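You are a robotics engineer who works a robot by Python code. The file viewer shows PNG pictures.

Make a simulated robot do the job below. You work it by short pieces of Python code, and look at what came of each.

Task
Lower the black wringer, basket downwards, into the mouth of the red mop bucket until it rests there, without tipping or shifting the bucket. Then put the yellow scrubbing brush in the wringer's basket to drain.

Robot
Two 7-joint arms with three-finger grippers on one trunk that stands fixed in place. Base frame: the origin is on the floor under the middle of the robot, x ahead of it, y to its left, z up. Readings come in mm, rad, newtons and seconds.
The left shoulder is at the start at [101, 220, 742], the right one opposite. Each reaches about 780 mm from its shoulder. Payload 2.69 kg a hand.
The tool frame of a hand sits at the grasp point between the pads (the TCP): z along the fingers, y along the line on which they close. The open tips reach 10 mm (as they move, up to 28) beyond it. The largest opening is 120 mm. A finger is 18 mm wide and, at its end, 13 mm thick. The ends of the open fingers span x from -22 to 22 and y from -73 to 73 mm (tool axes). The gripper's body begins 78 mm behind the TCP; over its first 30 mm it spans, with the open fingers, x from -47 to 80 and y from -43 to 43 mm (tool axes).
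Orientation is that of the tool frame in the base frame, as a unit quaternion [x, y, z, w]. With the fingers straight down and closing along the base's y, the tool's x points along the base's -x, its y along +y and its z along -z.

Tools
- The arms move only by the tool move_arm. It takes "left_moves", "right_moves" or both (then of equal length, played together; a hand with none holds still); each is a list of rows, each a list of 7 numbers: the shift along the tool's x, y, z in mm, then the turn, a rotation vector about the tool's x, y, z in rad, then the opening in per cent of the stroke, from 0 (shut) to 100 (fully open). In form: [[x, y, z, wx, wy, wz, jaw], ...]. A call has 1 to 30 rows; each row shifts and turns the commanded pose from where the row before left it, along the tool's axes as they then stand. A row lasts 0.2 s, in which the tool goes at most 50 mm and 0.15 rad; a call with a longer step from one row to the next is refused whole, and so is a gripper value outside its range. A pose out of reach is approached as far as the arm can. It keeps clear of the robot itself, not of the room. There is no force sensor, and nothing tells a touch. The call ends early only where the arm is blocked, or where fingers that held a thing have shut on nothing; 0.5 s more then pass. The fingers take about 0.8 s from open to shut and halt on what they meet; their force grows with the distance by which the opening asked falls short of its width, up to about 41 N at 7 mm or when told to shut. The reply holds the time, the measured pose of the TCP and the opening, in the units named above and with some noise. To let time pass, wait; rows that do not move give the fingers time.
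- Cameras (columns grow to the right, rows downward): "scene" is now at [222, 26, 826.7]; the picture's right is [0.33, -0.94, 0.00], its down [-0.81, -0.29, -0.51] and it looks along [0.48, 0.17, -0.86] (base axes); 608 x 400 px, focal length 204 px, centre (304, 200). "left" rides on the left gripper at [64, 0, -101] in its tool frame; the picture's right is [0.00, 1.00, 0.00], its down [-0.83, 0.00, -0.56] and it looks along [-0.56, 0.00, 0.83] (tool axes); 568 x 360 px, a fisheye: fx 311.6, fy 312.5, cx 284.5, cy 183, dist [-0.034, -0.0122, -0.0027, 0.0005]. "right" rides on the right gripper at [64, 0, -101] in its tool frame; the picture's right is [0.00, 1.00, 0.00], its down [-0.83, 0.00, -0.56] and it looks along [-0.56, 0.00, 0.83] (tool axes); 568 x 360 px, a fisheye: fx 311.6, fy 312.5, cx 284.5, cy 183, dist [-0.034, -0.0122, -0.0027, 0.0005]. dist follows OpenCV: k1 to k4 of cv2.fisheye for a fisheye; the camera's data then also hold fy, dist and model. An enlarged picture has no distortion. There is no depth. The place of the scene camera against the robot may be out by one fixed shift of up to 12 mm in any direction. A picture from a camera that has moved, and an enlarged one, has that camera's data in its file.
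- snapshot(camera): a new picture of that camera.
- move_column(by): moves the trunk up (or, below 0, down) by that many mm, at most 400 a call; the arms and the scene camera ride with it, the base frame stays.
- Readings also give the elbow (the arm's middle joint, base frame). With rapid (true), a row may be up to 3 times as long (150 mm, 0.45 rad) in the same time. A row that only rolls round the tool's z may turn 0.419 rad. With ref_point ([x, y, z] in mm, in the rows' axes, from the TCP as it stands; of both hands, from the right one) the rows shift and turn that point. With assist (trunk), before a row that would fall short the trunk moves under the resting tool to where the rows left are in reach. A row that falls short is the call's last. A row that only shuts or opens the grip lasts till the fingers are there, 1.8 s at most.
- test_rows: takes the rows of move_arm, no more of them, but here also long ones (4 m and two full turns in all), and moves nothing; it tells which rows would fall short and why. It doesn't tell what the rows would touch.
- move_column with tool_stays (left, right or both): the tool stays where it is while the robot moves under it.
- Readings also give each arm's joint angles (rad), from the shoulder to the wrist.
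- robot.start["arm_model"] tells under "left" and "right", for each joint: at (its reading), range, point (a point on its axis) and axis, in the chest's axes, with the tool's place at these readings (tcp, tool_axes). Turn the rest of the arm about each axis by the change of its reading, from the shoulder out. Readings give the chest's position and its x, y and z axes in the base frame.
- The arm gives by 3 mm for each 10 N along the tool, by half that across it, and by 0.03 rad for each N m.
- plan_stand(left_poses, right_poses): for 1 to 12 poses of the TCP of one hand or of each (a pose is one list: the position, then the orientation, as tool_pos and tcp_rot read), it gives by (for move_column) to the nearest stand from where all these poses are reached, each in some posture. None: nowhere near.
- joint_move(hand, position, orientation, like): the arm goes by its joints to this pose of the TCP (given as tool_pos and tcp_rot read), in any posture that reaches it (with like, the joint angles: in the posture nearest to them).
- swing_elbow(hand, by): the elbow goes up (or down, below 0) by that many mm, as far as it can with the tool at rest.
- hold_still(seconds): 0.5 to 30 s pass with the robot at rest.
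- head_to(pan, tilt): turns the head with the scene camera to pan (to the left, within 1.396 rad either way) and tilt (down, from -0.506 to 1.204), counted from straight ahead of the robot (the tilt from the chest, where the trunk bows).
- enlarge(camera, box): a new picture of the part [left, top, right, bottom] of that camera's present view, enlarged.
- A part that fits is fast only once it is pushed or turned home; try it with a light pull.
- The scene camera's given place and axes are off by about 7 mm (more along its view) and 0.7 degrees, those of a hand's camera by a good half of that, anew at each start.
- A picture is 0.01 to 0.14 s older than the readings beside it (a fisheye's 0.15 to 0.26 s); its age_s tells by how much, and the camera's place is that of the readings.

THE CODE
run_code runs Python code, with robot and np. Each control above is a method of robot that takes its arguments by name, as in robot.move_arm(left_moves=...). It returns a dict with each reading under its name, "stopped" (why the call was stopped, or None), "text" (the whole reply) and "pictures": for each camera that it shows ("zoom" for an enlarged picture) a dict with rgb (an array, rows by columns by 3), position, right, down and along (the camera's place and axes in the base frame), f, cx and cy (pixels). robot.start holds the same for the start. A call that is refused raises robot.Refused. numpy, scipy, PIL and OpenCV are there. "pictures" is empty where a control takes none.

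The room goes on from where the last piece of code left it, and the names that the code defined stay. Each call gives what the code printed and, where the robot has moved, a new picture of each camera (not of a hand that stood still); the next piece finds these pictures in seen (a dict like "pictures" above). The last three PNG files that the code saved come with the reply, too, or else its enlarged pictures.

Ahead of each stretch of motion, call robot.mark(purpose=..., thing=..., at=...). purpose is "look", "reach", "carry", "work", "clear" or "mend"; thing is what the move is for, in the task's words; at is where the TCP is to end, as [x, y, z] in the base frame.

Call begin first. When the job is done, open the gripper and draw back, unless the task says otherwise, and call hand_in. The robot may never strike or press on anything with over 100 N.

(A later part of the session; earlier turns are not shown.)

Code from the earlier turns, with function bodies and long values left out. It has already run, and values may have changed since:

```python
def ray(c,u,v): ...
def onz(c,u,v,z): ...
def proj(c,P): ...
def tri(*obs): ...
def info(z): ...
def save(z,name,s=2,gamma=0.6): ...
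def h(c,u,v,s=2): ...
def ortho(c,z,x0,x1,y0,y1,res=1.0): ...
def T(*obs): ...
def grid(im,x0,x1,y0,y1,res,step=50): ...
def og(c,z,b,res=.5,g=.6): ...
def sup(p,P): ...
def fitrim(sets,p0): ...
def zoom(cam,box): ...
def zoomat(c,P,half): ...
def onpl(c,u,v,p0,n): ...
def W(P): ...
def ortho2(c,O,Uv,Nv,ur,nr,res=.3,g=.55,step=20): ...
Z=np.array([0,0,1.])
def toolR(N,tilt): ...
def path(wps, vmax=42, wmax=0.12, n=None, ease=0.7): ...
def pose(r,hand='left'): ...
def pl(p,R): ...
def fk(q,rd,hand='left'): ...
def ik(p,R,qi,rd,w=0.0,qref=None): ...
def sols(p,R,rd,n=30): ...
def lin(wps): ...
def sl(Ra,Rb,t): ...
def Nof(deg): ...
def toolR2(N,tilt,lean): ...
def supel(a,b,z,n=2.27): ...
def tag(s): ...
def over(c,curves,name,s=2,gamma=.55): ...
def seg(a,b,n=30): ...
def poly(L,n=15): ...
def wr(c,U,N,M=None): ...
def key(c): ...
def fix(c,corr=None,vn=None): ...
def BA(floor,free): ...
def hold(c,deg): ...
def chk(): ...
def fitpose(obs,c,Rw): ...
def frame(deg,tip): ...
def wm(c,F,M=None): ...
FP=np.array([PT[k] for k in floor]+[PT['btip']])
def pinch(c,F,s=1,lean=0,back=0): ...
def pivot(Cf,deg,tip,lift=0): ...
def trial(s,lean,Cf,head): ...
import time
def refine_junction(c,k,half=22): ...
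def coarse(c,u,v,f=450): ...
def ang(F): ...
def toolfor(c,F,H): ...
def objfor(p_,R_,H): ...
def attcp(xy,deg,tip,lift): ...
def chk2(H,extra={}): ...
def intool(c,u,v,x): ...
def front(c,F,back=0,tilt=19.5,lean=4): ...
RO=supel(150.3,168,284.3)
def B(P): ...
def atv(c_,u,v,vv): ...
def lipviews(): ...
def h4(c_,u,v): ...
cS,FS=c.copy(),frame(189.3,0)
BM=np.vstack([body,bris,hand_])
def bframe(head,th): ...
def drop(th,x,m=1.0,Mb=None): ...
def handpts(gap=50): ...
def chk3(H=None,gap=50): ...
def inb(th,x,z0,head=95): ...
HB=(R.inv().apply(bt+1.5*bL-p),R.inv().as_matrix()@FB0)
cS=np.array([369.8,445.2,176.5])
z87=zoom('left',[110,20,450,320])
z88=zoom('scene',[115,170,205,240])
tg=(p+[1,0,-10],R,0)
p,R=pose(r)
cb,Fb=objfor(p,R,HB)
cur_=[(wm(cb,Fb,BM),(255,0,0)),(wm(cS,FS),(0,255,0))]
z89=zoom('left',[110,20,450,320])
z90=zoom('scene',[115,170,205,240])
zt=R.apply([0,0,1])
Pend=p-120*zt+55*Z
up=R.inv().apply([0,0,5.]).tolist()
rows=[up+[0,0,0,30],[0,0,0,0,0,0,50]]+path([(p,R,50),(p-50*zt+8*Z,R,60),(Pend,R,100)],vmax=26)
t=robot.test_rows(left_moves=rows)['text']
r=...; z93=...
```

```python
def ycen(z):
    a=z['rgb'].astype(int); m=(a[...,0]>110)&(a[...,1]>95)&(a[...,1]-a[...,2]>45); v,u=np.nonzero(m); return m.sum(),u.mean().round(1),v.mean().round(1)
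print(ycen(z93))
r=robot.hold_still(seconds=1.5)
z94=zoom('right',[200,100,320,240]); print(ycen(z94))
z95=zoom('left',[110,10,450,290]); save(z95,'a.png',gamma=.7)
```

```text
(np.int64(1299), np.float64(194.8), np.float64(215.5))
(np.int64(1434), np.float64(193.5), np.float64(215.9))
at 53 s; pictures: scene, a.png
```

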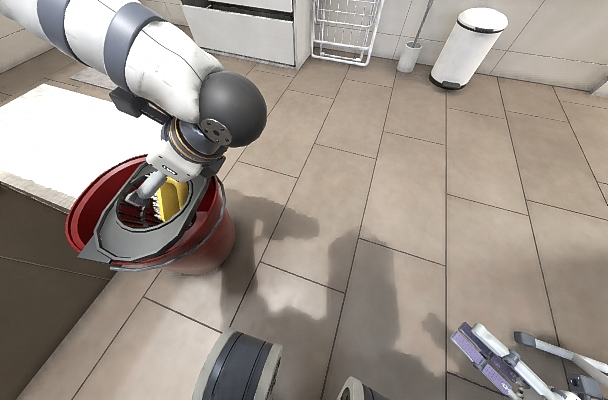

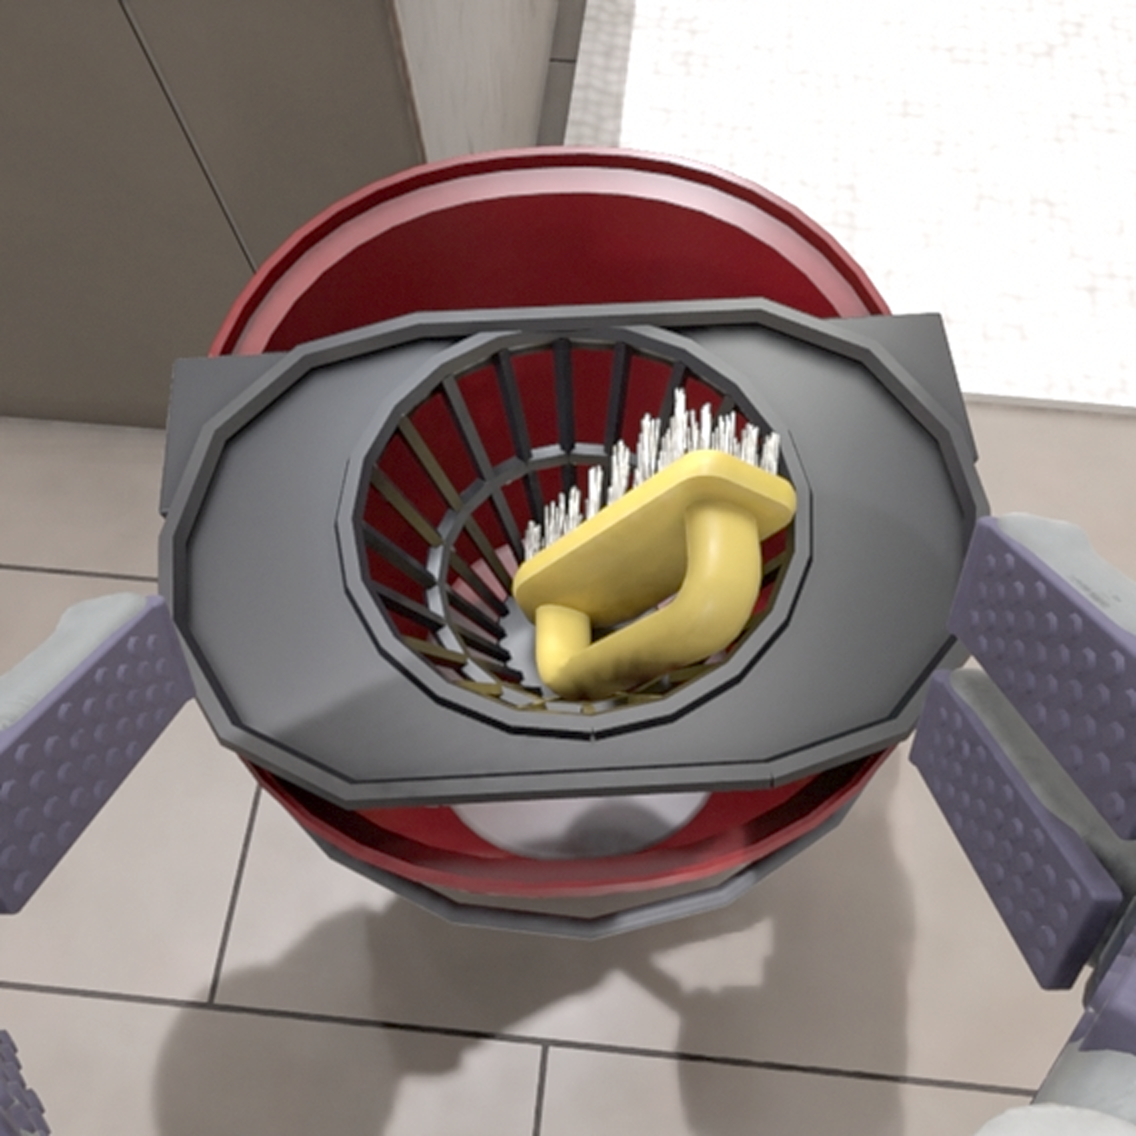

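Request:
hand_in()

```text
Handed in.
```

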